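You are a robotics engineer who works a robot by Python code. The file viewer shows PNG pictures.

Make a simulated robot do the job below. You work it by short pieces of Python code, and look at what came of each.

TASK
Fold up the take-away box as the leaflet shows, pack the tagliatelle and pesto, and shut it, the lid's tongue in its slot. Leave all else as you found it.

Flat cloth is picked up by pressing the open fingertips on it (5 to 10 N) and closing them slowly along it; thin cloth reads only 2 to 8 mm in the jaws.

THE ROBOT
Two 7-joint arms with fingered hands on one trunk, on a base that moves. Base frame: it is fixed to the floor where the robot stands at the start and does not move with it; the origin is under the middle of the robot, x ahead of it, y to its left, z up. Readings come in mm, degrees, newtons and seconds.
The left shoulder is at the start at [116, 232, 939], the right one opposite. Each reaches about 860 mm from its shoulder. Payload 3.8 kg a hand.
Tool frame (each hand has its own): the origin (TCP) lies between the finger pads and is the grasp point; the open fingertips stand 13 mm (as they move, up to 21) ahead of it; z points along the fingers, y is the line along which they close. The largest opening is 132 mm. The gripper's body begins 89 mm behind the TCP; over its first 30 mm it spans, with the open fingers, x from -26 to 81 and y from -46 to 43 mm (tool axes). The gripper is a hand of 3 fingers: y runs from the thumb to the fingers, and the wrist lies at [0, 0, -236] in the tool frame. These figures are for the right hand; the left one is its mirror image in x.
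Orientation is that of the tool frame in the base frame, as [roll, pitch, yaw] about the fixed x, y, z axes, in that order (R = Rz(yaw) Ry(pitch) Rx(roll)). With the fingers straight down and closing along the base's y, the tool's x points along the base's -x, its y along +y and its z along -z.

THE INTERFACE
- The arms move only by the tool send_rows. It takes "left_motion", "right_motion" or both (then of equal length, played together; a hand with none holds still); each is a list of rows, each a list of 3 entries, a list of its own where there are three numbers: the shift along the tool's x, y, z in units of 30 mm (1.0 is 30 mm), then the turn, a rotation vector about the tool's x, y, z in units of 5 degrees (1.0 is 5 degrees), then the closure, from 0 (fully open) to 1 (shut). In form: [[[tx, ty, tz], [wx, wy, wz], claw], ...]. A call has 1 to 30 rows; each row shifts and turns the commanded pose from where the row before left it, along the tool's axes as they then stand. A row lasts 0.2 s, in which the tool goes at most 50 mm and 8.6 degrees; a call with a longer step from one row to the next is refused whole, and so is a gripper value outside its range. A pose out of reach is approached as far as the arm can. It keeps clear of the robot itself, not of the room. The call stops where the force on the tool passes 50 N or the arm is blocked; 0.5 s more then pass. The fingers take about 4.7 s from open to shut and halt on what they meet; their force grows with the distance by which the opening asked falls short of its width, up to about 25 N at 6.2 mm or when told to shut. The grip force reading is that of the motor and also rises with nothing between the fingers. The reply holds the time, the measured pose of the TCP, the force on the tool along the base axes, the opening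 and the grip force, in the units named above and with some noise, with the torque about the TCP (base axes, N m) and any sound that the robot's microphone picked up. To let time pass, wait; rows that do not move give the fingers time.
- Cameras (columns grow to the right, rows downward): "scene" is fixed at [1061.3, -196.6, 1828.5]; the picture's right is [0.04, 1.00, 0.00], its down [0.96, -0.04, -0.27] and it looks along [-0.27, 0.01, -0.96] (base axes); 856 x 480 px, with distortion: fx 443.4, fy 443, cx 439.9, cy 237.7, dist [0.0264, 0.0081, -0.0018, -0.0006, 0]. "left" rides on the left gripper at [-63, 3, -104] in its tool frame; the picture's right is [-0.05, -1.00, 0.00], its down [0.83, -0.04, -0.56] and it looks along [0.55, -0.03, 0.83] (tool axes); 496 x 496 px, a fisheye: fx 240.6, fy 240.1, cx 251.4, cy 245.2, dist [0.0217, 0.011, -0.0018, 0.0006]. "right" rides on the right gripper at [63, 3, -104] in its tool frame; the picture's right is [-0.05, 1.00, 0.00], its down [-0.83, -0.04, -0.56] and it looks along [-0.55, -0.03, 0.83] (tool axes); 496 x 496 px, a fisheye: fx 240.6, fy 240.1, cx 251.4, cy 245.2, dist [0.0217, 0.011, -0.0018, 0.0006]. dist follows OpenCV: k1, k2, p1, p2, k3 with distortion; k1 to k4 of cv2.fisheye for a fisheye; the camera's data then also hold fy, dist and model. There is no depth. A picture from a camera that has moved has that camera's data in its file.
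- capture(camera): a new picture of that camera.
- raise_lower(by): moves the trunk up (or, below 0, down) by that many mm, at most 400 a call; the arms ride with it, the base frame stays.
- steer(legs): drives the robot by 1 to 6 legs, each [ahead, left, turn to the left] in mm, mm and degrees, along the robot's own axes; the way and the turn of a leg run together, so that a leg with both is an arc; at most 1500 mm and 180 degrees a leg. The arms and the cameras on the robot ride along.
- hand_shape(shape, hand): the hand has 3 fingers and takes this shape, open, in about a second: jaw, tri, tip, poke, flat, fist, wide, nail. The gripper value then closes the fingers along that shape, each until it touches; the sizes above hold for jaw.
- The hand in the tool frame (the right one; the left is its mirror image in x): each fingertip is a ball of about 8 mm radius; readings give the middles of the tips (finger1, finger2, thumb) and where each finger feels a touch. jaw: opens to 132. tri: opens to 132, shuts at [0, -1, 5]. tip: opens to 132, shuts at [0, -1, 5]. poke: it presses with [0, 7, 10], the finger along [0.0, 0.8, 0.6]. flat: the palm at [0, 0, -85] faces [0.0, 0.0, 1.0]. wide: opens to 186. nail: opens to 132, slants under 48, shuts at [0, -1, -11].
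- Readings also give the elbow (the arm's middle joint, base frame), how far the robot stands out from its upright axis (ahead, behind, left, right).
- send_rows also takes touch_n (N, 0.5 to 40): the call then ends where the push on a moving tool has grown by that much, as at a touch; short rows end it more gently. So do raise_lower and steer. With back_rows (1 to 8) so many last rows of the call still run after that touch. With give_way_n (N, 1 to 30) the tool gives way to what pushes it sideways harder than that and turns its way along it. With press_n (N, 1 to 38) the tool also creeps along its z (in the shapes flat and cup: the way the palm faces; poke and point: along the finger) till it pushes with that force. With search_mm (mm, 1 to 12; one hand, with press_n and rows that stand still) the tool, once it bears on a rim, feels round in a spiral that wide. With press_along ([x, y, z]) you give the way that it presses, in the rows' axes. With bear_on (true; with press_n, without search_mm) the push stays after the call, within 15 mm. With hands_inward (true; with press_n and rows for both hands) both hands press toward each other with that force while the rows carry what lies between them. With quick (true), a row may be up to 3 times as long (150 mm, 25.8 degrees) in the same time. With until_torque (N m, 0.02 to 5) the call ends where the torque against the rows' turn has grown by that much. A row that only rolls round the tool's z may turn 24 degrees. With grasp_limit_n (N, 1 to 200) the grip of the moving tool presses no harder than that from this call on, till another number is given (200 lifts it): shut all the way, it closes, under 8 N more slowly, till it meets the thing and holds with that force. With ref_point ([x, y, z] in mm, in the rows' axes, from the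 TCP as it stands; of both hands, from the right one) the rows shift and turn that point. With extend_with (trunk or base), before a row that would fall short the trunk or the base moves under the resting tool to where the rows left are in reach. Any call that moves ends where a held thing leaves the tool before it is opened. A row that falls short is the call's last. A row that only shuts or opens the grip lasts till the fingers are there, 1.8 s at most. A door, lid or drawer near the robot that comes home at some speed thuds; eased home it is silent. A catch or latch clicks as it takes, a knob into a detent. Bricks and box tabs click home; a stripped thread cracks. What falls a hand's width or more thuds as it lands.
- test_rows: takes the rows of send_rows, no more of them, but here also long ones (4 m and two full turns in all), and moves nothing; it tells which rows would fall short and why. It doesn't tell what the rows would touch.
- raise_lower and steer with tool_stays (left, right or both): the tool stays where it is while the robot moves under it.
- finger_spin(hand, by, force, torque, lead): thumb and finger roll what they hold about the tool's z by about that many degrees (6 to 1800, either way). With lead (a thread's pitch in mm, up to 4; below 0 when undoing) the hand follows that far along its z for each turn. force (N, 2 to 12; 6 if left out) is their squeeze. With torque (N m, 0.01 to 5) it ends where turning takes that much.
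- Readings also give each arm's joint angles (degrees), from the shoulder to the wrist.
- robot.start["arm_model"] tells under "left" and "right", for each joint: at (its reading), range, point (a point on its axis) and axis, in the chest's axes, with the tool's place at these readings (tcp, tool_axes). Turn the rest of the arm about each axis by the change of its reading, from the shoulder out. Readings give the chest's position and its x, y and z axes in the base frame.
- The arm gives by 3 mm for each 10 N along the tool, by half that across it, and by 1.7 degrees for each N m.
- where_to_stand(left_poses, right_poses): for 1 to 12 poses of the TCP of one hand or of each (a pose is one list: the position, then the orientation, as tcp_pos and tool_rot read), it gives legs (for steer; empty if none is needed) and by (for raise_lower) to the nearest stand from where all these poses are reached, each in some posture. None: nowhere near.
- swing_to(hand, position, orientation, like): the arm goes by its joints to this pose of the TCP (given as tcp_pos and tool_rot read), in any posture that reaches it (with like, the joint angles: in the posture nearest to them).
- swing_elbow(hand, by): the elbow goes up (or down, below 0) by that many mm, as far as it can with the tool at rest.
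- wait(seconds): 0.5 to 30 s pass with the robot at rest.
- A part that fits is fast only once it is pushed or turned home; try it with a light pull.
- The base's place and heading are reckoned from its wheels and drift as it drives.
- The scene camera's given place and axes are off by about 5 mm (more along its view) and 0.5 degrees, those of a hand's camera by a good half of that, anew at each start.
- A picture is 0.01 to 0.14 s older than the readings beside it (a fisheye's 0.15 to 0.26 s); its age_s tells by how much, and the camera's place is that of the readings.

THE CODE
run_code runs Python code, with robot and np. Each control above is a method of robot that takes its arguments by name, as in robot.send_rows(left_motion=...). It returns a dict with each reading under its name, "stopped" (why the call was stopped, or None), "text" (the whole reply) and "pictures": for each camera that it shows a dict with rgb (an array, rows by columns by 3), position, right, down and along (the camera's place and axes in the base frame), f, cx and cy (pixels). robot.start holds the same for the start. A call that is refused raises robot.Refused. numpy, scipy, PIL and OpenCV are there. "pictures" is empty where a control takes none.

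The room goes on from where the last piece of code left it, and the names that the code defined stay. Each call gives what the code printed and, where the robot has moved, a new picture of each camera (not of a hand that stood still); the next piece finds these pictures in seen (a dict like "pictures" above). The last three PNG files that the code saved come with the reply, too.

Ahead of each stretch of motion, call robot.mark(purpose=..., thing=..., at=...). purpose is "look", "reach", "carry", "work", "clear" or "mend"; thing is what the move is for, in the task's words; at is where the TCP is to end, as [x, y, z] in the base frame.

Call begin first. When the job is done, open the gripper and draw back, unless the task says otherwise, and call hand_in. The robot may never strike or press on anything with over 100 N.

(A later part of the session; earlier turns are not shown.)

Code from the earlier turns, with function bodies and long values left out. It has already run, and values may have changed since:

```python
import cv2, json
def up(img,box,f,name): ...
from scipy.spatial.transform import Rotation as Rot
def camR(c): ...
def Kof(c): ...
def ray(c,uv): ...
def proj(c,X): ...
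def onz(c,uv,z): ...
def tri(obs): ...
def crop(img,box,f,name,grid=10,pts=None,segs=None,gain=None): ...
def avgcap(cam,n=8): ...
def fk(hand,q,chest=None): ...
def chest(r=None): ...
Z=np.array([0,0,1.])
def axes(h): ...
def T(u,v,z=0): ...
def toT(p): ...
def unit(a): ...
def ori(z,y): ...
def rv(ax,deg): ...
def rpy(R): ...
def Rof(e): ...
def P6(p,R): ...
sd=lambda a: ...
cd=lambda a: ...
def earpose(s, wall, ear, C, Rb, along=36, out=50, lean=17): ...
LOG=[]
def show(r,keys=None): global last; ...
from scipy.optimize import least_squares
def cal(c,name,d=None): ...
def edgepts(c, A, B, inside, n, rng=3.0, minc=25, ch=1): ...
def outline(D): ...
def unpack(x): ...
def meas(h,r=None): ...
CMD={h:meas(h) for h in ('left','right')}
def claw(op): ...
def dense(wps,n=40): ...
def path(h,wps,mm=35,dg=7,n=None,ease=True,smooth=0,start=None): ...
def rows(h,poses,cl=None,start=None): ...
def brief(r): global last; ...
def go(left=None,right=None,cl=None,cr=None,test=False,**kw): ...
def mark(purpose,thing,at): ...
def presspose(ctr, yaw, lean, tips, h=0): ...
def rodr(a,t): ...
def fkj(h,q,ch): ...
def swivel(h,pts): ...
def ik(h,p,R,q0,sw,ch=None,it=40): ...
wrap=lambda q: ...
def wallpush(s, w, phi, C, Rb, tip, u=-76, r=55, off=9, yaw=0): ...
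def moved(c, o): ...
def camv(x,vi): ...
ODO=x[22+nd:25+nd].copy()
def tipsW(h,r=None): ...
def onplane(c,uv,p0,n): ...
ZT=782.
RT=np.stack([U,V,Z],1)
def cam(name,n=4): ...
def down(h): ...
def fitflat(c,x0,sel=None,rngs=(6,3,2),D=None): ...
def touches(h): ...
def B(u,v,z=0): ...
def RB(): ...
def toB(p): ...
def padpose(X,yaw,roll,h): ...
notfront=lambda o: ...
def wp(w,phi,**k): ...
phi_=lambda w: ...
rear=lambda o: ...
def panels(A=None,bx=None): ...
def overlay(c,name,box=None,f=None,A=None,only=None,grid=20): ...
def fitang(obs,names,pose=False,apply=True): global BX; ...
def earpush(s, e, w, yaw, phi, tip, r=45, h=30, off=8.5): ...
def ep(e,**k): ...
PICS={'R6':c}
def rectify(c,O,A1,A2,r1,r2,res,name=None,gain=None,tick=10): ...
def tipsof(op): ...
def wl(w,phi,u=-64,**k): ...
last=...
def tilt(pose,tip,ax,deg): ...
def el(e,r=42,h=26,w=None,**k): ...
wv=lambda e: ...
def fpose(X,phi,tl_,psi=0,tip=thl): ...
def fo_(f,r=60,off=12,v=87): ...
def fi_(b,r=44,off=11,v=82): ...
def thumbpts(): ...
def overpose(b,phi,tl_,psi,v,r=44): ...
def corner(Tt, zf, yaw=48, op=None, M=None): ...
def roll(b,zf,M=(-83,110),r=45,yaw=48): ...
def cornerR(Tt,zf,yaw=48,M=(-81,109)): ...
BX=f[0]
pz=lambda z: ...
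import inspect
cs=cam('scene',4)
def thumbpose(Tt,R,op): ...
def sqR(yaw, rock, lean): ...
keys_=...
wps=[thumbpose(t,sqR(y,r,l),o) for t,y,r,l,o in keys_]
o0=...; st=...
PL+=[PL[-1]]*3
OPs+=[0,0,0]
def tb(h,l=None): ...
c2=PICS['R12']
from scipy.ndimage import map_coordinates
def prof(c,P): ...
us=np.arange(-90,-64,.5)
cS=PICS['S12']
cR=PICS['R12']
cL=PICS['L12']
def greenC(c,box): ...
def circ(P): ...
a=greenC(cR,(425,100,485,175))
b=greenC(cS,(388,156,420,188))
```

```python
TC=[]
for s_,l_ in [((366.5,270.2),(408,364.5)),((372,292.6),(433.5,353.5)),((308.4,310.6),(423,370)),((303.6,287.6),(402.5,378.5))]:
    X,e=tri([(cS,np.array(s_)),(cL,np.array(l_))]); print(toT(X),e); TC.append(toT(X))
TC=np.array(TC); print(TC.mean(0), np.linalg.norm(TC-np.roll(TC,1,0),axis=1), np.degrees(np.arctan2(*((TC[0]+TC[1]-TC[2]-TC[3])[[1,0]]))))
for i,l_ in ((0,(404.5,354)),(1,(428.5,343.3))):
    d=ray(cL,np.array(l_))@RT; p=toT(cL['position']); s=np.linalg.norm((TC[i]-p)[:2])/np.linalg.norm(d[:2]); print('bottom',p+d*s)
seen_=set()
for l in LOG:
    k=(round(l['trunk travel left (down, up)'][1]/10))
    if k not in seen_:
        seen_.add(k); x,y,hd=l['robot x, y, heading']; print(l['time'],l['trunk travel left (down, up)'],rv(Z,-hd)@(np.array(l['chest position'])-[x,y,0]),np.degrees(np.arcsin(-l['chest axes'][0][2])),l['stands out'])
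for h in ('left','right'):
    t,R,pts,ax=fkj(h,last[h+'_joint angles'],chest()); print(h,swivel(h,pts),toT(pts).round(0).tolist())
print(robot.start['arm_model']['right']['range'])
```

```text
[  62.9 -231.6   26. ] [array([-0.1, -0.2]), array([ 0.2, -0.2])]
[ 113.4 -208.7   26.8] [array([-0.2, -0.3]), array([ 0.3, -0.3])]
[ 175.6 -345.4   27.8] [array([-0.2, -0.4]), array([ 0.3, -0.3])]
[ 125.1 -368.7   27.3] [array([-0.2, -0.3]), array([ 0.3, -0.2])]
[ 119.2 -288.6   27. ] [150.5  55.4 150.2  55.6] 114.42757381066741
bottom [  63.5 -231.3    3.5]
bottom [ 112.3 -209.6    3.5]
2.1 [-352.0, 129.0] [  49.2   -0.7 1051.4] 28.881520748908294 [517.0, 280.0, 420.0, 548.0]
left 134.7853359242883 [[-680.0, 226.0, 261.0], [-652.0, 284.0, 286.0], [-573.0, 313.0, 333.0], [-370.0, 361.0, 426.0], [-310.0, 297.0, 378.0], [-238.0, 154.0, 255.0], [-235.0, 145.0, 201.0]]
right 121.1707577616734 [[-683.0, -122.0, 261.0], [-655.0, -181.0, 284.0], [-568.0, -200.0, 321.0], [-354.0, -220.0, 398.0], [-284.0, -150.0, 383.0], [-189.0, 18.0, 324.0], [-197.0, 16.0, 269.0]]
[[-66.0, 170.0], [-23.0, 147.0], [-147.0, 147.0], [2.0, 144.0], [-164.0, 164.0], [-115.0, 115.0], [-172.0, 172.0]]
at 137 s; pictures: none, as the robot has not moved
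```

```python
for l in LOG[::2]:
    o=[]
    for h in ('left','right'):
        t,R,pts,ax=fkj(h,l[h+'_joint angles'],chest(l)); o+=[round(swivel(h,pts)),round(np.linalg.norm(pts[5]-pts[1])),np.round(l[h+'_joint angles']).astype(int).tolist()]
    print(l['time'],o)
print(robot.start['chest position'],robot.start['chest axes'])
print('foot',toT(onz(cL,np.array([[119,110],[113,88.]]),15)))
p,R=meas('left')
for n_,uv,x in (('tDIP',(301,242),-8),('tPIP',(360,281),-11),('fDIP',(188,210),-20),('fPIP',(128,246),-22)):
    d=R.T@ray(cL,np.array(uv,float)); o=R.T@(cL['position']-p); print(n_,o+d*(x-o[0])/d[0])
crop(cL['rgb'],(0,60,160,320),4,'l.png',grid=20)
crop(cS['rgb'],(330,0,720,200),3,'s.png',grid=20)
crop(cR['rgb'],(160,240,360,420),5,'r.png',grid=20)
```

```text
2.1 [87, 462, [138, 57, -59, 95, -61, 115, -10], 82, 381, [131, 85, -54, 116, 127, -115, -18]]
7.5 [99, 576, [115, 29, -86, 56, -119, 46, -46], 117, 324, [82, 108, -79, 128, 161, -40, -100]]
11.9 [100, 552, [112, 36, -86, 66, -125, 44, -39], 117, 324, [82, 108, -79, 128, 161, -40, -100]]
15.2 [98, 581, [113, 26, -85, 53, -120, 45, -45], 117, 324, [82, 108, -79, 128, 161, -40, -100]]
18.5 [98, 550, [111, 36, -84, 67, -123, 44, -40], 117, 324, [82, 108, -79, 128, 161, -40, -100]]
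21.4 [96, 592, [113, 22, -83, 47, -111, 50, -52], 117, 324, [82, 108, -79, 128, 161, -40, -100]]
26.0 [98, 581, [119, 22, -83, 53, -81, 85, -104], 117, 324, [82, 108, -79, 128, 161, -40, -100]]
31.7 [97, 351, [116, 39, -85, 122, -92, 80, -57], 117, 324, [82, 108, -79, 128, 161, -40, -100]]
36.3 [96, 496, [112, 46, -81, 86, -86, 83, -119], 117, 325, [82, 108, -79, 128, 161, -40, -100]]
40.5 [97, 481, [112, 47, -82, 90, -90, 81, -116], 107, 281, [99, 96, -83, 137, 126, -32, -53]]
43.8 [97, 483, [112, 47, -82, 89, -90, 80, -116], 105, 285, [124, 72, -89, 137, 96, -50, 0]]
46.7 [97, 482, [112, 47, -82, 90, -90, 80, -116], 106, 265, [124, 74, -91, 141, 95, -55, 1]]
50.2 [97, 482, [112, 47, -82, 90, -90, 80, -116], 107, 272, [127, 69, -92, 139, 95, -60, 5]]
54.8 [97, 483, [112, 47, -82, 89, -90, 81, -117], 109, 277, [130, 65, -94, 138, 95, -62, 8]]
61.1 [97, 482, [112, 47, -82, 90, -90, 81, -117], 114, 345, [140, 55, -95, 124, 109, -72, 99]]
63.9 [97, 429, [114, 65, -78, 104, -85, 86, -94], 114, 346, [140, 55, -95, 124, 109, -72, 99]]
70.2 [122, 353, [76, 108, -79, 122, -15, 43, -110], 122, 506, [133, 33, -107, 82, 128, -77, 148]]
80.9 [101, 273, [110, 80, -82, 139, -73, 65, -9], 122, 506, [133, 33, -107, 82, 128, -78, 148]]
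88.6 [145, 320, [71, 94, -108, 129, 29, 39, -107], 122, 506, [133, 33, -107, 82, 128, -77, 148]]
92.7 [126, 292, [79, 91, -101, 135, 35, 35, -102], 123, 507, [133, 33, -108, 82, 128, -77, 148]]
96.6 [119, 300, [98, 98, -102, 134, 18, 26, -69], 123, 507, [133, 32, -108, 82, 128, -77, 148]]
103.2 [119, 298, [98, 99, -102, 134, 18, 27, -69], 123, 427, [141, 53, -111, 104, 116, -67, 159]]
109.0 [137, 376, [159, 66, -142, 117, -70, 24, 11], 121, 571, [131, 38, -107, 58, 121, -79, 132]]
112.8 [129, 460, [144, 53, -120, 96, -62, 60, 5], 122, 570, [132, 37, -107, 59, 121, -79, 134]]
116.6 [133, 495, [139, 44, -122, 86, -58, 69, 2], 122, 570, [132, 37, -107, 58, 121, -79, 134]]
120.7 [131, 461, [140, 52, -122, 96, -63, 61, 5], 122, 570, [132, 37, -107, 58, 121, -80, 134]]
125.6 [134, 508, [139, 41, -122, 82, -56, 75, 0], 122, 469, [143, 47, -107, 93, 117, -71, 156]]
129.3 [134, 508, [139, 41, -122, 82, -56, 75, 0], 121, 509, [138, 41, -106, 81, 124, -80, 153]]
131.7 [135, 508, [138, 41, -122, 82, -56, 75, 0], 121, 508, [138, 42, -106, 82, 124, -80, 153]]
[69.8, -0.1, 928.4] [[0.7999, 0.0, -0.6001], [0.0, 1.0, 0.0], [0.6001, 0.0, 0.7999]]
foot [[-641.1  103.4 -767. ]
 [-644.   189.6 -767. ]]
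tDIP [ -8.  -24.3 -21. ]
tPIP [-11.  -40.1 -48.7]
fDIP [-20.   22.7 -19.4]
fPIP [-22.   35.1 -49.1]
at 137 s; pictures: l.png, s.png, r.png
```

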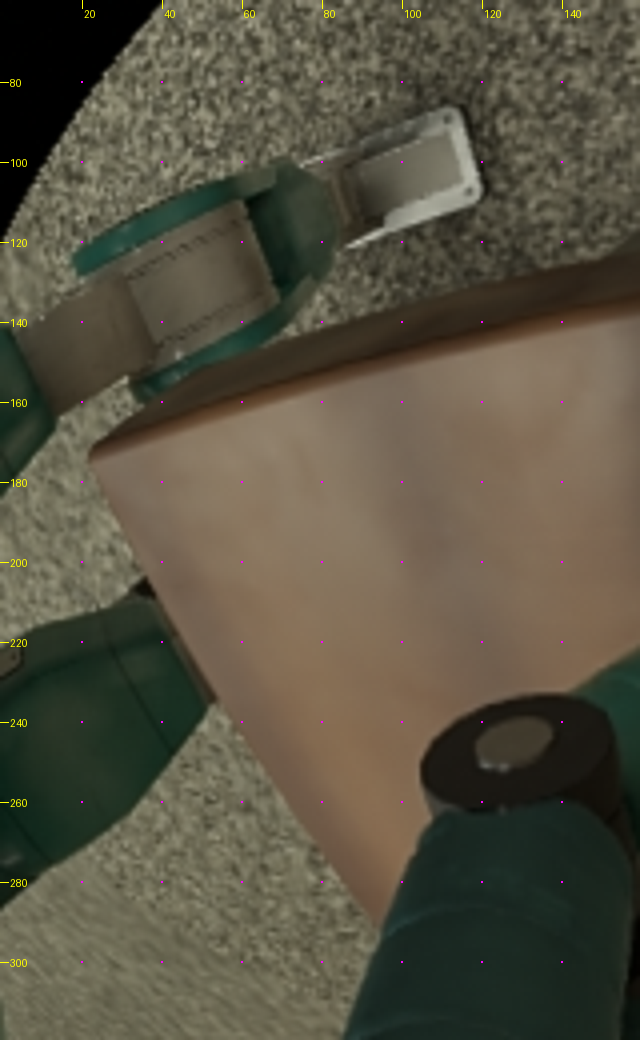

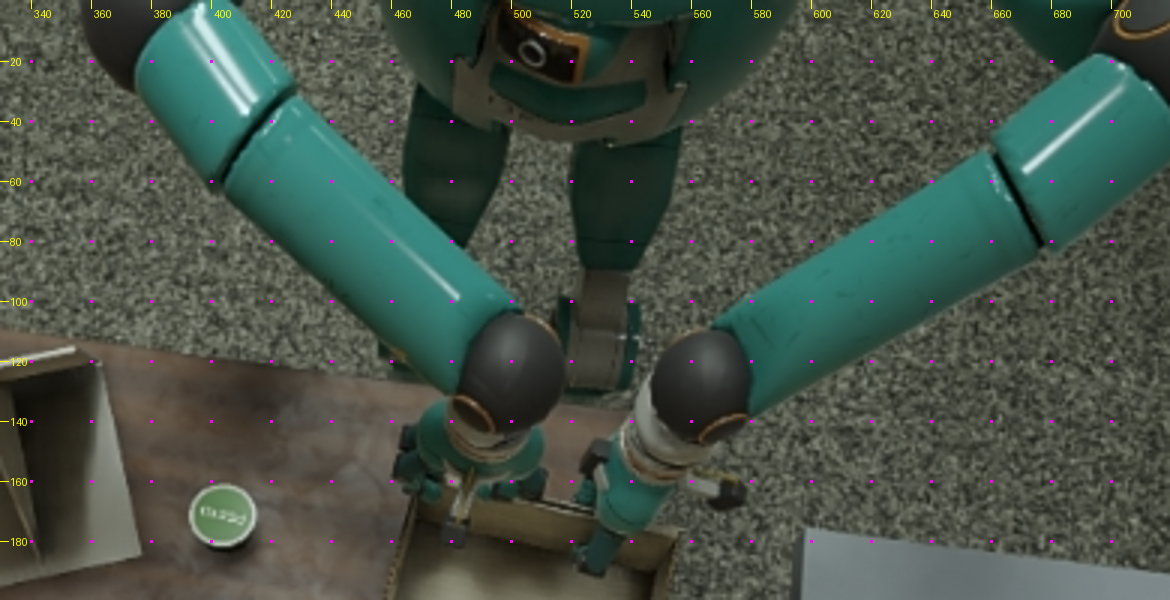

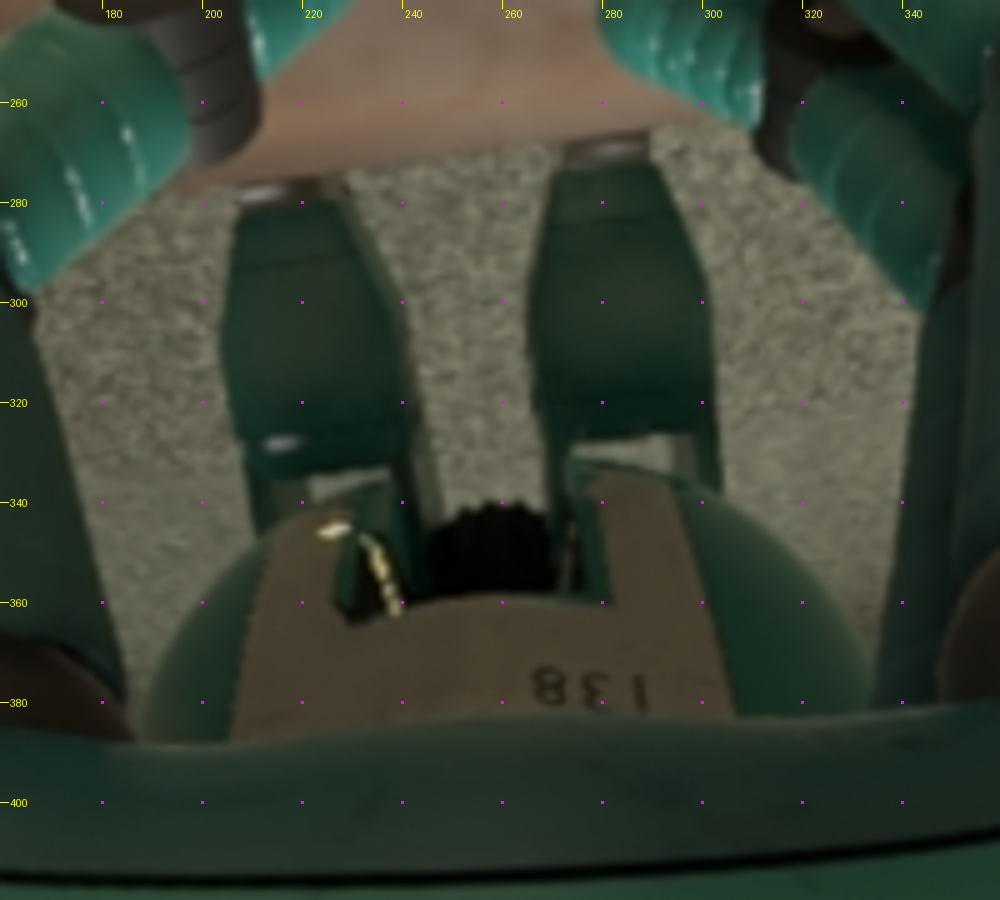

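```python
LT0=toT(onz(cS,np.array([356,117.]),ZT+251)); LT1=toT(onz(cS,np.array([141,159.]),ZT+251)); LB0=np.array([-340,-322,0.]); print(LT0,LT1)
LEAF=np.array([T(*(LB0+(LT0-LB0)*a+(LT1-LT0)*b)) for a in np.linspace(0,1,16) for b in np.linspace(0,1,25)])
def standch(u,v,hd,up=0):
    R=RT@rv(Z,hd); o=T(u,v); o[2]=0; s=up/128
    return o+R@[49.2-28*s-6*s*s,0,1052+up*.96],R@rv([0,1,0],28.8-9.5*s-1.5*s*s)
def armclear(pts,t):
    o=[]
    for a,b,r in ((pts[1],pts[3],52),(pts[3],pts[5],45),(pts[5],pts[5]+(t-pts[5])*.6,46)):
        S=np.linspace(a,b,20); o.append(np.linalg.norm(S[:,None]-LEAF[None],axis=2).min()-r)
    return round(min(o))
def chk(h,poses,q,sw,ch,show=True):
    for p,R in poses:
        q,e,pts=ik(h,p,R,q,sw,ch)
        if show: print('  ',h,toT(p).round(0),'q',np.round(q).astype(int),'e',round(e,3),'d',round(np.linalg.norm(pts[5]-pts[1])),'elb',toT(pts[3]).round(0),'wr',toT(pts[5]).round(0),'clr',armclear(pts,p))
    return q
x,y,hd=last['robot x, y, heading']; print(toT([x,y,ZT]),hd+11.13)
aL=np.array([cd(114.4),sd(114.4),0]); aW=np.array([cd(24.4),sd(24.4),0])
def tagR(lam): return RT@ori(-Z*cd(lam)-aL*sd(lam),aW)
qR=np.array(last['right_joint angles']); qL=np.array(last['left_joint angles'])
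for st in [(-555,50,0,0),(-555,120,0,0),(-560,130,15,0),(-600,60,20,0),(-530,50,0,100),(-530,110,0,100),(-590,70,20,100)]:
    for sw in (121,150):
        print(st,sw,end=''); chk('right',[(T(119,-288.6,17),tagR(10))],qR*[1,1,1,1,1,1,0],sw,standch(*st))
```

```text
[-206.6 -267.7  251. ] [ -51.  -664.7  251. ]
[-743.7   55.5    0. ] -0.3699999999999992
(-555, 50, 0, 0) 121   right [ 119. -289.   17.] q [ 122   59 -109   60  105  -72    0] e 0.0 d 566 elb [-175. -330.  330.] wr [ 102. -251.  250.] clr 24
(-555, 50, 0, 0) 150   right [ 119. -289.   17.] q [ 136   50 -143   60  133  -58   -8] e 0.0 d 567 elb [-167. -283.  377.] wr [ 102. -251.  250.] clr 56
(-555, 120, 0, 0) 121   right [ 119. -289.   17.] q [ 120   63 -109   55  106  -71  -10] e 0.002 d 578 elb [-186. -283.  323.] wr [ 102. -251.  250.] clr 16
(-555, 120, 0, 0) 150   right [ 119. -289.   17.] q [ 133   55 -144   54  135  -59  -18] e 0.002 d 579 elb [-174. -242.  364.] wr [ 102. -251.  250.] clr 59
(-560, 130, 15, 0) 121   right [ 119. -289.   17.] q [ 119   90 -113   71  103  -68   -7] e 0.0 d 540 elb [-179. -292.  342.] wr [ 102. -251.  250.] clr 30
(-560, 130, 15, 0) 150   right [ 119. -289.   17.] q [ 144   78 -161   69  131  -52  -16] e 0.0 d 543 elb [-157. -240.  398.] wr [ 102. -251.  250.] clr 87
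(-600, 60, 20, 0) 121   right [ 119. -289.   17.] q [ 118   88 -112   68  104  -70   -2] e 0.0 d 546 elb [-175. -318.  339.] wr [ 102. -251.  250.] clr 27
(-600, 60, 20, 0) 150   right [ 119. -289.   17.] q [ 142   76 -158   67  132  -54  -11] e 0.0 d 549 elb [-160. -265.  393.] wr [ 102. -251.  250.] clr 71
(-530, 50, 0, 100) 121   right [ 119. -289.   17.] q [ 102   51 -105   54  101  -64    0] e 0.001 d 580 elb [-165. -318.  366.] wr [ 102. -251.  250.] clr 64
(-530, 50, 0, 100) 150   right [ 119. -289.   17.] q [ 114   44 -137   53  131  -52   -7] e 0.001 d 581 elb [-152. -278.  406.] wr [ 102. -251.  250.] clr 98
(-530, 110, 0, 100) 121   right [ 119. -289.   17.] q [  99   54 -103   48  103  -64   -9] e 0.0 d 590 elb [-175. -277.  359.] wr [ 102. -251.  250.] clr 58
(-530, 110, 0, 100) 150   right [ 119. -289.   17.] q [ 111   48 -136   48  133  -53  -16] e 0.0 d 590 elb [-160. -243.  394.] wr [ 102. -251.  250.] clr 95
(-590, 70, 20, 100) 121   right [ 119. -289.   17.] q [ 88  76 -95  57 101 -63  -4] e 0.001 d 573 elb [-169. -298.  368.] wr [ 102. -251.  250.] clr 65
(-590, 70, 20, 100) 150   right [ 119. -289.   17.] q [ 108   70 -138   56  130  -50  -11] e 0.0 d 574 elb [-149. -256.  412.] wr [ 102. -251.  250.] clr 106
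at 137 s; pictures: none, as the robot has not moved
```

```python
def lidF(b,l):
    H=np.array([79.5+80.5*cd(b),0,80.5*sd(b)]); f=b+l
    return H,np.array([cd(f),0,sd(f)]),np.array([-sd(f),0,cd(f)])
Vv=np.array([0,1.,0])
def lidpose(b,l,d=135,al=20,be=0,vp=93.5,lead=0):
    H,e,n=lidF(b,l); P=H+d*e+vp*Vv
    _,e,n=lidF(b,l+lead)
    z0=-Vv*cd(al)+e*sd(al); z=z0*cd(be)+n*sd(be); y=-n*cd(be)+z0*sd(be)   # be>0: wrist on the outer side
    R=RB()@ori(z,y); return B(*P)-R@np.array([0,-.7,4.5]),R
def hookpose(b,l,g,tau=25,s=23,op=50,v=8,off=9):
    H,e,n=lidF(b,l); K=H+159*e; t=e*cd(g)+n*sd(g); m=e*sd(g)-n*cd(g)
    P=K+s*t+off*m+v*Vv; z=-e*cd(tau)-n*sd(tau); R=RB()@ori(z,-n)
    return B(*P)-R@np.array([0,op/2+8,5]),R
def Bpose(zt=55,pitch=25,op=100,v=-5,yaw=0,u=-91):
    R=RB()@rv(Z,yaw)@ori([cd(pitch),0,-sd(pitch)],Z); return thumbpose((u,v,zt),R,op)
BX0=np.array([-147.4,69.7,-6.])
def test(bx,st,sw=115):
    global BX
    BX=np.array(bx,float); ch=standch(*st); print('==',bx,st,'corner v',toT(B(80,109)).round(0),'pinch',toT(B(283,89)).round(0),'fr',toT(B(-82,-109)).round(0),'fl',toT(B(-82,109)).round(0))
    home=(T(-230,150,150),RT@rv(Z,bx[2])@ori(-Z,[-1,0,0]))
    pp=path('left',[lidpose(0,0)],n=6,start=home); q=chk('left',[home]+pp,qL,sw,ch,False)
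    chk('left',[lidpose(0,0,be=-4),lidpose(0,50),lidpose(0,105),lidpose(0,135),lidpose(45,90),lidpose(90,60,be=15),lidpose(90,82,be=20)],q,sw,ch)
    chk('right',[(B(35,0,18),RB()@ori(-Z,[1,0,0])),hookpose(0,105,0),hookpose(0,105,140),Bpose()],qR*[1,1,1,1,1,1,0],121,ch)
    BX=BX0.copy()
test((-170,10,28),(-690,60,-12,100))
test((-170,10,28),(-720,60,-10,0))
test((-140,10,28),(-660,90,-12,100))
```

```text
== (-170, 10, 28) (-690, 60, -12, 100) corner v [-151.  144.    0.] pinch [ 38. 221.   0.] fr [-191. -125.    0.] fl [-294.   68.    0.]
   left [ 43. 234.  -0.] q [  61   58  -80   56 -297   43  200] e 0.0 d 576 elb [-342.  451.  221.] wr [-132.  392.   16.] clr 595
   left [  2. 212. 102.] q [  61   63  -80   68 -293   60  146] e 0.0 d 547 elb [-348.  475.  244.] wr [-149.  384.   40.] clr 548
   left [-105.  156.  129.] q [  59   68  -80   83 -307   65   91] e 0.0 d 504 elb [-360.  496.  258.] wr [-190.  361.   51.] clr 487
   left [-157.  127.   95.] q [  57   67  -80   86 -317   62   64] e 0.0 d 495 elb [-364.  496.  250.] wr [-211.  350.   38.] clr 468
   left [-178.  116.  152.] q [  60   76  -81  101 -311   56   59] e 0.0 d 442 elb [-369.  518.  292.] wr [-232.  339.   95.] clr 442
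   left [-247.   79.  149.] q [  69   83  -85  117 -322   35   53] e 0.0 d 376 elb [-371.  529.  341.] wr [-261.  315.  163.] clr 408
   left [-262.   71.  101.] q [  72   83  -89  122 -319   18   29] e 0.0 d 352 elb [-365.  524.  346.] wr [-284.  296.  171.] clr 401
   right [-139.   26.   18.] q [ 114   11 -107   51  113  -66   18] e 0.0 d 585 elb [-349. -155.  367.] wr [-139.   26.  254.] clr 157
   right [-92.  61. 161.] q [ 125   32 -104   90   69  -38   64] e 0.0 d 479 elb [-364. -246.  462.] wr [-226.  -11.  342.] clr 179
   right [-110.   51.  119.] q [ 122   32 -106   95   58  -37   73] e 0.0 d 464 elb [-362. -255.  443.] wr [-244.  -20.  300.] clr 157
   right [-229.  -27.  110.] q [ 110   49 -119  132  -15  -62  119] e 0.0 d 308 elb [-400. -361.  397.] wr [-418. -128.  210.] clr 160
== (-170, 10, 28) (-720, 60, -10, 0) corner v [-151.  144.    0.] pinch [ 38. 221.   0.] fr [-191. -125.    0.] fl [-294.   68.    0.]
   left [ 43. 234.  -0.] q [  77   72  -82   74 -290   34  196] e 0.0 d 532 elb [-352.  489.  194.] wr [-132.  392.   16.] clr 595
   left [  2. 212. 102.] q [  79   77  -82   83 -287   52  145] e 0.0 d 505 elb [-360.  503.  214.] wr [-149.  384.   40.] clr 548
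   left [-105.  156.  129.] q [  78   81  -82   96 -301   58   93] e 0.0 d 459 elb [-373.  518.  229.] wr [-190.  361.   51.] clr 487
   left [-157.  127.   95.] q [  75   80  -82  100 -311   56   66] e 0.002 d 446 elb [-377.  520.  221.] wr [-211.  351.   38.] clr 469
   left [-178.  116.  152.] q [  82   87  -85  111 -305   50   63] e 0.0 d 399 elb [-387.  532.  263.] wr [-232.  339.   95.] clr 442
   left [-247.   79.  149.] q [ 101   94  -97  124 -320   33   64] e 0.0 d 344 elb [-396.  535.  314.] wr [-261.  315.  163.] clr 408
   left [-262.   71.  101.] q [ 106   93 -101  130 -327   17   50] e 0.0 d 318 elb [-392.  531.  321.] wr [-284.  296.  171.] clr 401
   right [-139.   26.   18.] q [ 131   21 -105   59  116  -72   21] e 0.0 d 569 elb [-347. -174.  332.] wr [-139.   26.  254.] clr 134
   right [-92.  61. 161.] q [ 142   39 -102   91   84  -43   53] e 0.0 d 478 elb [-380. -255.  417.] wr [-226.  -11.  342.] clr 163
   right [-110.   51.  119.] q [ 139   41 -104   97   74  -41   62] e 0.0 d 454 elb [-377. -268.  402.] wr [-244.  -20.  300.] clr 144
   right [-229.  -27.  110.] q [ 133   60 -116  141    2  -59  115] e 0.0 d 265 elb [-422. -376.  377.] wr [-418. -128.  210.] clr 163
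== (-140, 10, 28) (-660, 90, -12, 100) corner v [-121.  144.    0.] pinch [ 68. 221.   0.] fr [-161. -125.    0.] fl [-264.   68.    0.]
   left [ 73. 234.  -0.] q [  63   56  -83   58 -291   41  194] e 0.0 d 571 elb [-303.  470.  223.] wr [-102.  392.   16.] clr 604
   left [ 32. 212. 102.] q [  64   62  -83   70 -289   59  141] e 0.0 d 542 elb [-307.  492.  245.] wr [-119.  384.   40.] clr 556
   left [-75. 156. 129.] q [  63   66  -84   84 -302   64   87] e 0.0 d 500 elb [-316.  511.  259.] wr [-160.  361.   51.] clr 491
   left [-127.  127.   95.] q [  62   65  -85   87 -312   60   59] e 0.0 d 492 elb [-319.  510.  250.] wr [-181.  350.   38.] clr 472
   left [-148.  116.  152.] q [  66   73  -87  101 -306   54   54] e 0.001 d 439 elb [-321.  530.  292.] wr [-202.  339.   95.] clr 444
   left [-217.   79.  149.] q [  76   79  -92  117 -313   33   45] e 0.0 d 375 elb [-318.  538.  341.] wr [-231.  315.  163.] clr 406
   left [-232.   71.  101.] q [  80   78  -96  122 -301   17   13] e 0.0 d 352 elb [-311.  531.  347.] wr [-254.  296.  171.] clr 399
   right [-109.   26.   18.] q [ 114   16 -107   56  112  -64   18] e 0.001 d 575 elb [-317. -153.  374.] wr [-109.   26.  254.] clr 148
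   right [-62.  61. 161.] q [ 125   36 -105   93   68  -36   62] e 0.0 d 469 elb [-341. -241.  465.] wr [-196.  -11.  342.] clr 172
   right [-80.  51. 119.] q [ 121   37 -107   97   57  -36   72] e 0.0 d 454 elb [-339. -250.  445.] wr [-214.  -20.  300.] clr 148
   right [-199.  -27.  110.] q [ 108   56 -119  133  -18  -58  118] e 0.0 d 303 elb [-393. -362.  396.] wr [-388. -128.  210.] clr 142
at 137 s; pictures: none, as the robot has not moved
```

```python
BXN=np.array([-170,16,28.]); BX=BXN.copy(); ch=standch(-680,60,-12,100)
for al in (10,20,30):
  for sw in (85,100,115,135):
    q=np.array([61,58,-80,56,-117,-43,20.]); o=[]
    for P in [lidpose(0,0,al=al,be=-4),lidpose(0,50,al=al),lidpose(0,105,al=al),lidpose(0,135,al=al),lidpose(45,90,al=al),lidpose(90,60,be=15,al=al),lidpose(90,82,be=20,al=al)]:
        q,e,pts=ik('left',*P,q,sw,ch); o.append(np.round(q[4:]).astype(int).tolist())
        if len(o)==1: d0=np.linalg.norm(pts[5]-pts[1])
    print(al,sw,round(d0),o,np.round(q[:4]))
BX=BX0.copy()
```

```text
10 85 600 [[-175, -49, 52], [-163, -44, -4], [-163, -38, -64], [-169, -36, -96], [-164, -27, -96], [-213, -16, -61], [-275, -12, -22]] [ 25.  71. -34. 130.]
10 100 600 [[-156, -50, 45], [-144, -48, -16], [-142, -43, -80], [-146, -41, -113], [-138, -34, -118], [-155, -15, -114], [-71, -2, -223]] [ 41.  81. -55. 131.]
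10 115 599 [[-139, -53, 39], [-127, -54, -24], [-125, -51, -91], [-128, -49, -126], [-121, -44, -132], [-121, -24, -146], [-85, -16, -205]] [ 68.  85. -88. 132.]
10 135 599 [[-117, -59, 33], [-108, -65, -30], [-109, -65, -99], [-112, -63, -135], [-107, -60, -140], [-105, -42, -159], [-84, -35, -200]] [ 103.   79. -131.  131.]
20 85 570 [[-158, -32, 37], [-147, -46, -21], [-159, -52, -69], [-171, -52, -94], [-167, -43, -94], [-199, -30, -77], [-234, -22, -64]] [ 29.  71. -34. 123.]
20 100 570 [[-135, -36, 25], [-129, -52, -29], [-142, -57, -81], [-153, -56, -106], [-148, -47, -109], [-169, -29, -104], [-194, -14, -101]] [ 44.  80. -55. 124.]
20 115 569 [[-117, -43, 18], [-114, -60, -35], [-127, -65, -89], [-138, -62, -117], [-132, -55, -121], [-143, -35, -127], [-140, -18, -151]] [ 69.  84. -87. 124.]
20 135 569 [[-97, -53, 14], [-97, -72, -39], [-111, -77, -97], [-121, -73, -127], [-117, -69, -132], [-122, -48, -146], [-111, -33, -176]] [ 103.   78. -129.  123.]
30 85 546 [[-122, -24, 3], [-132, -52, -34], [-155, -67, -72], [-171, -68, -93], [-168, -58, -93], [-194, -44, -84], [-222, -35, -78]] [ 35.  69. -37. 115.]
30 100 545 [[-104, -32, -4], [-116, -59, -40], [-141, -72, -81], [-156, -71, -103], [-152, -62, -105], [-173, -43, -102], [-196, -29, -100]] [ 49.  78. -58. 116.]
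30 115 544 [[-91, -41, -6], [-103, -68, -43], [-128, -78, -87], [-143, -76, -111], [-139, -68, -115], [-154, -47, -120], [-165, -28, -129]] [ 73.  82. -88. 116.]
30 135 544 [[-76, -53, -4], [-87, -80, -45], [-112, -89, -94], [-126, -85, -120], [-123, -80, -126], [-133, -57, -137], [-133, -38, -157]] [ 103.   76. -128.  115.]
at 137 s; pictures: none, as the robot has not moved
```

```python
CMD['right']=meas('right'); 
def inbox(pose,bx0,bx1):
    D=rv(Z,bx1[2]-bx0[2]); return T(bx1[0],bx1[1])+D@(pose[0]-T(bx0[0],bx0[1])),D@pose[1]
PES=np.array([-199,-187.]); Rp=RT@ori(-Z,[cd(-25),sd(-25),0])
p0,R0=CMD['right']
def mixR(a,b,t): return a@Rot.from_rotvec(Rot.from_matrix(a.T@b).as_rotvec()*t).as_matrix()
N=16
PR=path('right',[(p0+Z*38,R0),(T(-205,-120,130),mixR(R0,Rp,.7)),(T(-200,-178,118),mixR(R0,Rp,.95)),(T(*PES,92),Rp)],n=N,smooth=1)
pl0=(CMD['left'][0]+Z*1.0,CMD['left'][1])
s=np.clip((np.arange(1,N+1)-3)/(N-3),0,1); s=s*s*(3-2*s)
PL=[inbox(pl0,BX0,BX0+(BXN-BX0)*k) if k>0 else CMD['left'] for k in s]
opsR=np.clip(np.linspace(10,100,N),26,84)
for (p,R),k,o in zip(PR,s,opsR):
    BX=BX0+(BXN-BX0)*k; print(toT(p).round(0),toB(tipsof(o)@R.T+p-Z*18).round(0).tolist())
BX=BX0.copy()
chk('right',[PR[-1],(T(*PES,17),Rp)],qR-[0,0,0,0,0,0,70],121,chest())
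go(left=PL,right=PR,cr=[claw(o) for o in opsR],test=True)
```

```text
[-225.    6.  105.] [[-59.0, -93.0, 82.0], [-82.0, -93.0, 85.0], [-72.0, -50.0, 82.0]]
[-224.    2.  122.] [[-58.0, -96.0, 98.0], [-81.0, -97.0, 102.0], [-71.0, -53.0, 98.0]]
[-223.   -8.  129.] [[-53.0, -105.0, 105.0], [-77.0, -108.0, 108.0], [-70.0, -63.0, 106.0]]
[-221.  -22.  129.] [[-48.0, -117.0, 105.0], [-72.0, -121.0, 108.0], [-69.0, -74.0, 106.0]]
[-218.  -36.  129.] [[-45.0, -128.0, 105.0], [-68.0, -134.0, 108.0], [-70.0, -81.0, 106.0]]
[-216.  -49.  129.] [[-43.0, -136.0, 105.0], [-66.0, -144.0, 108.0], [-73.0, -86.0, 107.0]]
[-214.  -63.  129.] [[-43.0, -144.0, 105.0], [-66.0, -152.0, 108.0], [-77.0, -89.0, 107.0]]
[-212.  -77.  129.] [[-45.0, -150.0, 106.0], [-67.0, -159.0, 108.0], [-82.0, -91.0, 107.0]]
[-210.  -91.  130.] [[-48.0, -156.0, 106.0], [-69.0, -166.0, 108.0], [-89.0, -92.0, 108.0]]
[-207. -105.  130.] [[-51.0, -161.0, 106.0], [-73.0, -171.0, 108.0], [-96.0, -93.0, 108.0]]
[-205. -119.  129.] [[-55.0, -167.0, 105.0], [-77.0, -178.0, 107.0], [-105.0, -95.0, 107.0]]
[-204. -136.  127.] [[-61.0, -175.0, 103.0], [-82.0, -186.0, 104.0], [-116.0, -99.0, 105.0]]
[-202. -153.  123.] [[-67.0, -184.0, 100.0], [-88.0, -196.0, 100.0], [-128.0, -105.0, 101.0]]
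[-201. -170.  116.] [[-74.0, -191.0, 93.0], [-94.0, -205.0, 93.0], [-140.0, -114.0, 94.0]]
[-200. -181.  104.] [[-79.0, -195.0, 81.0], [-98.0, -210.0, 81.0], [-148.0, -121.0, 82.0]]
[-199. -187.   92.] [[-81.0, -198.0, 69.0], [-100.0, -213.0, 69.0], [-152.0, -125.0, 70.0]]
   right [-199. -187.   92.] q [ 143   70 -118   96  115  -70   69] e 0.0 d 458 elb [-423. -364.  416.] wr [-199. -187.  328.] clr 35
   right [-199. -187.   17.] q [ 132   68 -115   97  108  -64   72] e 0.0 d 456 elb [-405. -366.  375.] wr [-199. -187.  253.] clr 17
16 every row is in reach
left fingertips at the last pose, as now bent (base frame): [[567.0, -54.0, 798.0], [574.0, -76.0, 802.0], [589.0, -59.0, 803.0]]
right fingertips at the last pose, as now bent (base frame): [[621.0, -273.0, 857.0], [607.0, -293.0, 857.0], [580.0, -258.0, 859.0]]
at 137 s; pictures: scene
```

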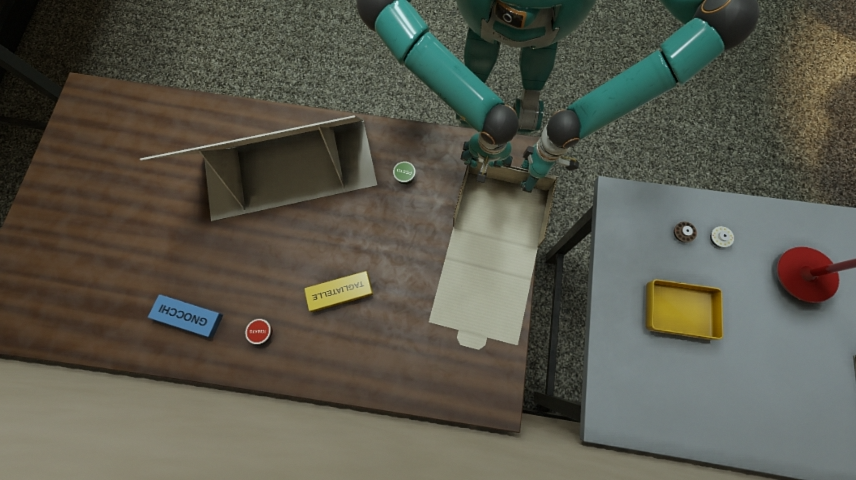

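```python
yp=np.array([cd(-25),sd(-25),0]); xp=np.array([cd(65),sd(65),0])
Rp=RT@ori(-Z*cd(10)-xp*sd(10),yp)
PR=path('right',[(p0+Z*38,R0),(T(-205,-115,130),mixR(R0,Rp,.7)),(T(-199,-174,118),mixR(R0,Rp,.95)),(T(PES[0],PES[1]+2,92),Rp)],n=N,smooth=1)
chk('right',[PR[-1],(T(*PES,18),Rp)],qR-[0,0,0,0,0,0,70],121,chest())
mark('reach','pesto',T(*PES,75))
r=go(left=PL,right=PR,cr=[claw(o) for o in opsR])
CMD['right']=meas('right')
cS=cam('scene',6); f_=fitflat(cS,BXN,rear); print(f_); BX=f_[0]; tb('left')
cR=cam('right',6); PICS['R13']=cR
```

```text
right [-199. -185.   92.] q [ 140   63 -114   91  112  -81   72] e 0.0 d 476 elb [-399. -335.  409.] wr [-182. -148.  325.] clr 62
   right [-199. -187.   18.] q [ 130   62 -112   92  106  -74   75] e 0.0 d 474 elb [-383. -336.  369.] wr [-182. -150.  251.] clr 35
t 141.0 stopped: None ["left joints allow a turn about the tool's z of: [290.0, -90.0]", "right joints allow a turn about the tool's z of: [100.0, -250.0]"] chest [155.6, 60.9, 1053.0]
  left T [-259.    13.8   24.1] err [-1.  -1.3 -0.7] [-0.1  0.2  0.3] F [ 0.1  0.1 -0.8] M [-0.07, 0.1, -0.03] op 5.1 25.5 
     q [150.1, 31.4, -123.7, 101.6, -66.7, 42.0, 112.2] elbowT [-370.5  258.5  441.9] tips [[-11.5, 9.2, 4.1], [11.9, 8.9, 4.6], [0.5, -10.9, 4.3]] {'left_touch': [[-11.8, 4.3, 4.6], [10.9, 3.9, 5.0], [0.2, -5.9, 3.8]], "left joints allow a turn about the tool's z of": [290.0, -90.0]}
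  right T [-199.7 -185.    80.6] err [ -0.7  -0.  -11.4] [-1.5  0.3  0.1] F [-0.5 -0.2 -0.7] M [-0.04, 0.0, 0.02] op 81.4 0.1 
     q [131.5, 64.5, -102.9, 92.1, 105.6, -86.4, 75.2] elbowT [-389.7 -343.9  381.9] tips [[12.0, 49.2, 5.6], [-12.5, 49.3, 5.1], [0.5, -50.9, 3.6]] {"right joints allow a turn about the tool's z of": [100.0, -250.0]}
(array([-170.3,   18.9,   28.4]), 66, 0.15)
left tipsB [[-89.2, 48.5, 17.7], [-89.1, 25.2, 20.5], [-69.2, 36.6, 20.8]] touchB [[-84.2, 48.7, 17.6], [-84.1, 26.2, 20.4], [-74.3, 36.9, 20.9]]
at 141 s; pictures: scene, right, left
```

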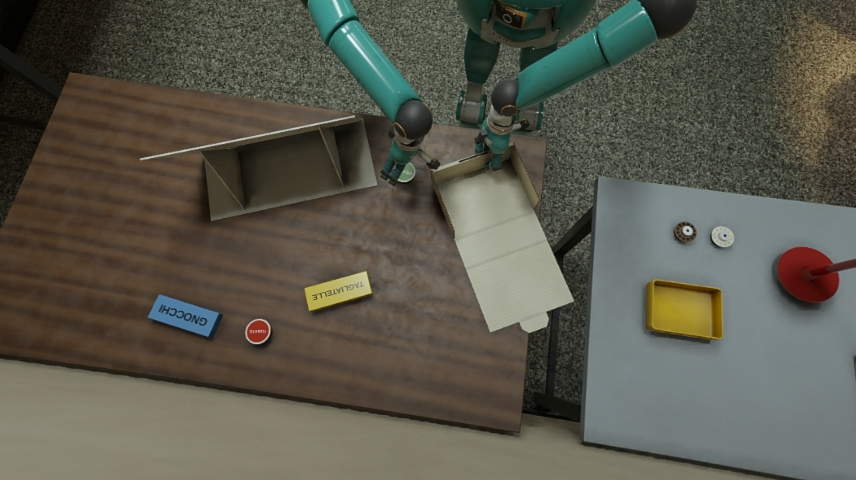

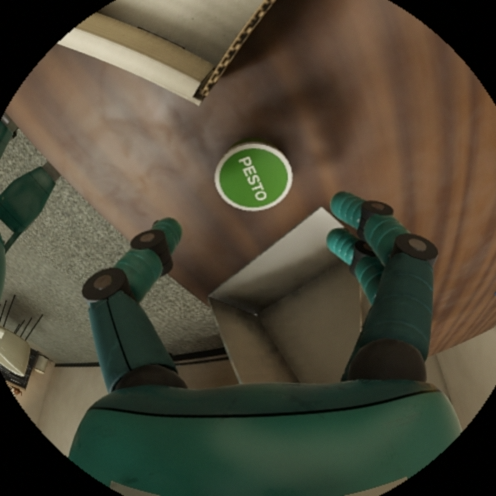

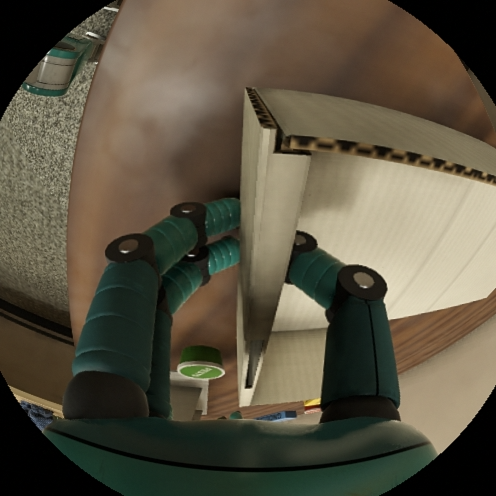

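```python
a=greenC(cR,(205,135,305,220))
for z in (22,25,28): print(z,circ(toT(onz(cR,a,ZT+z))))
qR=np.array(last['right_joint angles']); qL=np.array(last['left_joint angles'])
def swv(h): return swivel(h,fkj(h,last[h+'_joint angles'],chest())[2])
print(swv('right'),swv('left'))
for lam in (10,14):
    Rq=RT@ori(-Z*cd(lam)-xp*sd(lam),yp); chk('right',[CMD['right'],(T(*PES,18),Rq)],qR,swv('right')-3,chest())
cL=cam('left',8); PICS['L13']=cL
crop(cL['rgb'],(160,330,245,425),9,'l.png',grid=10,segs=[proj(cL,np.array([T(PES[0]+r_*cd(t),PES[1]+r_*sd(t),z) for t in range(0,361,10)])) for r_,z in ((28.5,25),(24,-1.5))])
print('stand corner',toT(onz(cR,np.array([[323,207],[208,295.]]),ZT+1)))
print('cam body',toB(T(*PES,18)+Rp@[81,0,-89]),toB(T(*PES,18)+Rq@[81,0,-89]))
```

```text
22 (array([-197.7, -184.4,   24.8]), np.float64(0.09))
25 (array([-197. , -182.8,   24.3]), np.float64(0.09))
28 (array([-196.3, -181.3,   23.8]), np.float64(0.09))
113.55156813311736 141.4985515073179
   right [-200. -185.   81.] q [129  65 -99  92 104 -88  76] e 0.0 d 473 elb [-390. -349.  369.] wr [-181. -142.  312.] clr 63
   right [-199. -187.   18.] q [121  64 -98  92  99 -82  77] e 0.0 d 472 elb [-384. -354.  335.] wr [-182. -150.  251.] clr 26
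   right [-200. -185.   81.] q [129  65 -99  92 104 -88  76] e 0.0 d 473 elb [-390. -349.  369.] wr [-181. -142.  312.] clr 63
   right [-199. -187.   18.] q [121  61 -98  90  98 -86  77] e 0.0 d 480 elb [-375. -341.  331.] wr [-175. -135.  247.] clr 31
stand corner [[-158.7 -249.9    1. ]
 [-335.  -318.3    1. ]]
cam body [ -46.6 -110.7   91.6] [ -42.7 -107.8   84.8]
at 141 s; pictures: l.png
```

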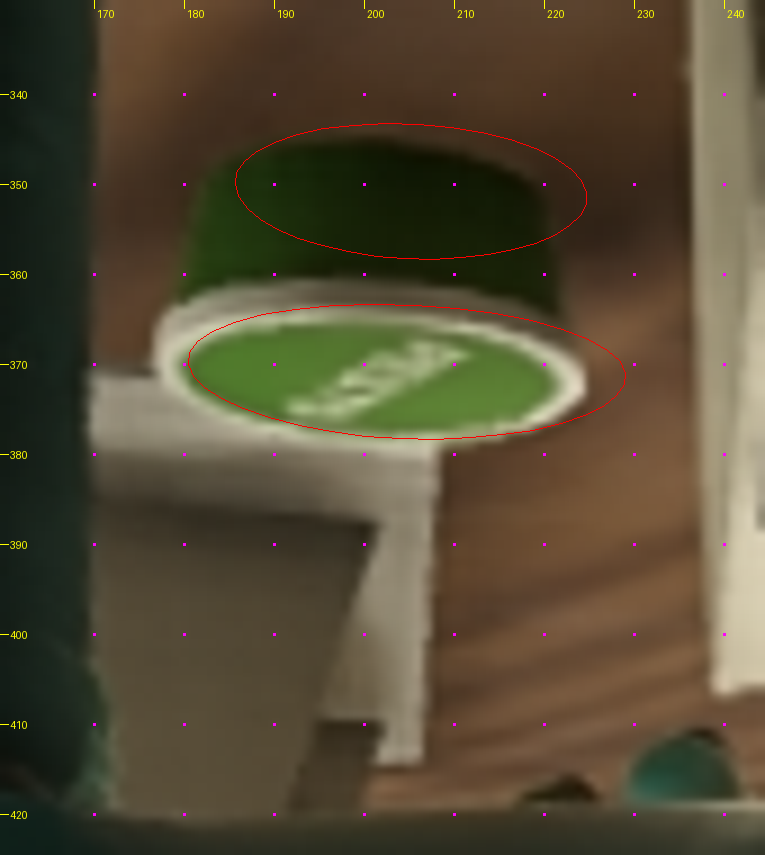

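```python
PES=np.array([-199.5,-186.])
G=(T(*PES,18.5),Rp)
PR=path('right',[G],n=5)+[G]*5
opsR=[80,76,72,68,62,0,0,0,0,0]
pl,Rl=CMD['left']; pl=pl-RT@[1,1.3,0]
PL=[(pl,Rl)]*3+path('left',[(pl+Z*88,Rl),(pl+Z*105+RT@[0,25,0],Rl)],n=7,smooth=1,start=(pl,Rl))
mark('reach','pesto',G[0])
r=go(left=PL,right=PR,cl=claw(30),cr=[claw(o) for o in opsR],grasp_limit_n=12)
touches('right')
cS=cam('scene',6); f_=fitflat(cs if False else cS,BX,rear); print(f_); BX=f_[0]
```

```text
t 143.5 stopped: None ["left joints allow a turn about the tool's z of: [280.0, -80.0]", "right joints allow a turn about the tool's z of: [110.0, -250.0]"] chest [155.6, 60.9, 1053.0]
  left T [-260.7   40.   129.9] err [-1.7  1.2  0.1] [-0.1  0.1  0.3] F [0.1 0.4 0.1] M [0.01, 0.0, 0.0] op 30.0 0.2 
     q [154.9, 44.0, -113.4, 104.0, -62.3, 57.6, 106.2] elbowT [-393.4  317.5  475.1] tips [[-11.6, 22.5, 5.1], [12.3, 22.5, 5.3], [0.1, -24.0, 3.3]] {"left joints allow a turn about the tool's z of": [280.0, -80.0]}
  right T [-199.9 -185.5   18.9] err [-0.4  0.5  0.4] [-0.3  0.3 -0. ] F [ 0.2 -0.5  0.5] M [-0.02, 0.01, 0.01] op 46.1 11.8 
     q [126.2, 63.2, -105.6, 92.4, 102.8, -78.4, 76.0] elbowT [-380.9 -345.5  353.8] tips [[11.7, 31.3, 5.5], [-11.9, 31.0, 5.1], [-0.1, -31.1, 3.7]] {'right_touch': [[9.2, 25.7, 5.3], [-9.8, 26.4, 2.0], [0.2, -26.3, 0.6]], "right joints allow a turn about the tool's z of": [110.0, -250.0]}
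   touch right [-2.5 -5.6 -0.2] 6.1 T [-173.2 -189.    11.9]
   touch right [ 2.1 -4.6 -3.1] 5.9 T [-180.2 -205.7   18.6]
   touch right [ 0.3  4.8 -3.1] 5.7 T [-223.7 -174.3   18.4]
(array([-171.3,   17. ,   28.6]), 66, 0.07)
at 143 s; pictures: scene, right, left
```

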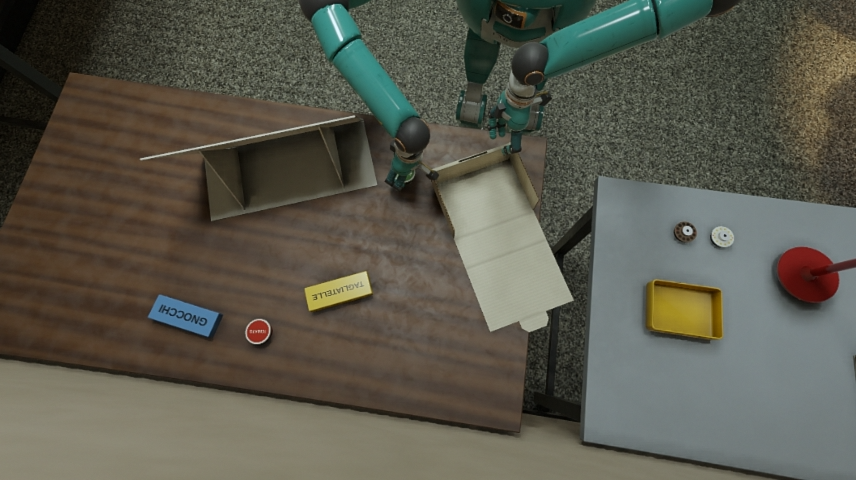

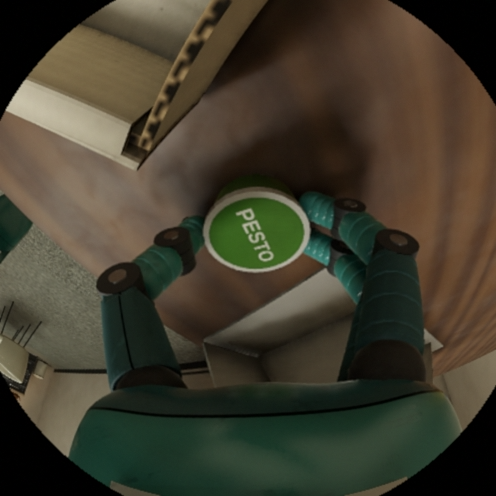

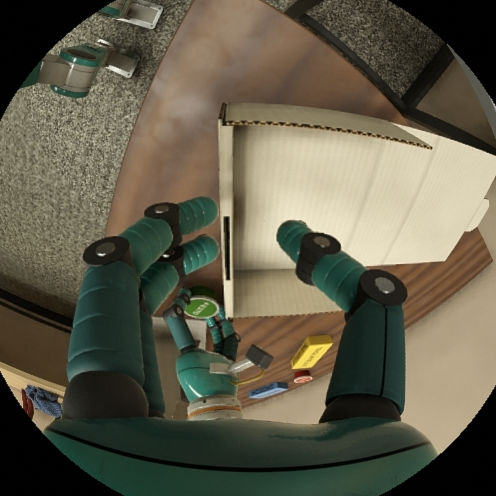

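```python
qL=np.array(last['left_joint angles']); ch=chest()
Rpark=rv(Z,12)@lidpose(0,0,al=23,be=-4)[1]
park=(T(-110,300,110),Rpark)
qP,e,pts=ik('left',*park,np.array([110,70,-100,110,-105,-45,15.]),122,ch); print(qP,e,toT(pts[3]),toT(pts[5]))
def jpath(h,q0,q1,P0,P1,n=30):
    out=[]; t0,R0,_,_=fkj(h,q0,chest()); t1,R1,_,_=fkj(h,q1,chest())
    for s in np.linspace(0,1,n+1)[1:]:
        t,R,_,_=fkj(h,q0+(q1-q0)*s,chest())
        out.append((t+(P0[0]-t0)*(1-s)+(P1[0]-t1)*s, mixR(P0[1]@R0.T,P1[1]@R1.T,s)@R))
    return [(p,Rot.from_matrix(R).as_matrix()) for p,R in out]
JP=jpath('left',qL,qP,CMD['left'],park)
PL=path('left',JP,mm=40,dg=7.8); print(len(PL)); print([toT(p).round(0).tolist() for p,R in PL])
Rpl=rv(Z,BX[2]-90+25)@Rp; PP=(B(-38,-25,21.0),Rpl)
N=max(len(PL),19)
PL=path('left',JP,n=N)
PR=path('right',[(G[0]+Z*75,Rp),(G[0]+Z*104+RT@[0,28,0],mixR(Rp,Rpl,.2)),(B(-39,-45,123),mixR(Rp,Rpl,.9)),(B(-36,-25,100),Rpl),(B(-37,-25,45),Rpl)],n=N-3,smooth=1)
PR+=path('right',[PP],n=3,ease=False,start=PR[-1])
for (p,R),(p2,R2) in zip(PR,PL): print(toB(p).round(0),toB(p2).round(0),toB(p2-236*R2[:,2]).round(0))
go(left=PL,right=PR,test=True)
```

```text
[ 105.1   90.3 -109.1  116.4  -58.1  -40.8  -30.4] 2.3364402375563033e-05 [-489.7  567.4  312.8] [-321.2  404.9  126.5]
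19
[[-257.0, 36.0, 126.0], [-252.0, 30.0, 118.0], [-246.0, 26.0, 111.0], [-239.0, 23.0, 106.0], [-230.0, 22.0, 102.0], [-219.0, 24.0, 100.0], [-206.0, 30.0, 99.0], [-193.0, 39.0, 99.0], [-179.0, 53.0, 100.0], [-165.0, 70.0, 101.0], [-152.0, 91.0, 102.0], [-140.0, 114.0, 103.0], [-129.0, 140.0, 104.0], [-121.0, 168.0, 105.0], [-115.0, 197.0, 105.0], [-111.0, 227.0, 106.0], [-109.0, 257.0, 108.0], [-109.0, 288.0, 109.0], [-110.0, 300.0, 110.0]]
[-122. -165.   31.] [-66.  58. 126.] [-80.  98. 358.]
[-122. -165.   50.] [-65.  51. 118.] [-63. 109. 346.]
[-122. -165.   72.] [-62.  44. 111.] [-47. 122. 333.]
[-120. -161.   92.] [-56.  37. 106.] [-31. 136. 319.]
[-114. -151.  109.] [-49.  32. 102.] [-16. 151. 304.]
[-105. -136.  119.] [-38.  29. 100.] [ -1. 168. 288.]
[ -94. -120.  123.] [-25.  28.  99.] [ 12. 186. 271.]
[ -82. -104.  123.] [-8. 30. 99.] [ 24. 205. 254.]
[-70. -87. 123.] [ 11.  35. 100.] [ 34. 225. 238.]
[-58. -71. 123.] [ 31.  44. 101.] [ 42. 246. 222.]
[-47. -54. 121.] [ 52.  55. 102.] [ 48. 267. 207.]
[-39. -39. 113.] [ 74.  70. 103.] [ 53. 288. 193.]
[-37. -28.  97.] [ 96.  88. 104.] [ 56. 308. 179.]
[-36. -25.  76.] [116. 109. 105.] [ 58. 329. 167.]
[-37. -25.  57.] [136. 131. 105.] [ 59. 348. 156.]
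[-37. -25.  45.] [153. 155. 106.] [ 58. 368. 146.]
[-37. -25.  37.] [170. 181. 108.] [ 57. 387. 137.]
[-38. -25.  29.] [184. 208. 109.] [ 55. 405. 130.]
[-38. -25.  21.] [189. 219. 110.] [ 54. 412. 126.]
19 every row is in reach
left fingertips at the last pose, as now bent (base frame): [[788.0, 197.0, 867.0], [773.0, 178.0, 867.0], [783.0, 187.0, 914.0]]
right fingertips at the last pose, as now bent (base frame): [[655.0, -137.0, 795.0], [632.0, -144.0, 799.0], [625.0, -82.0, 798.0]]
at 143 s; pictures: scene
```

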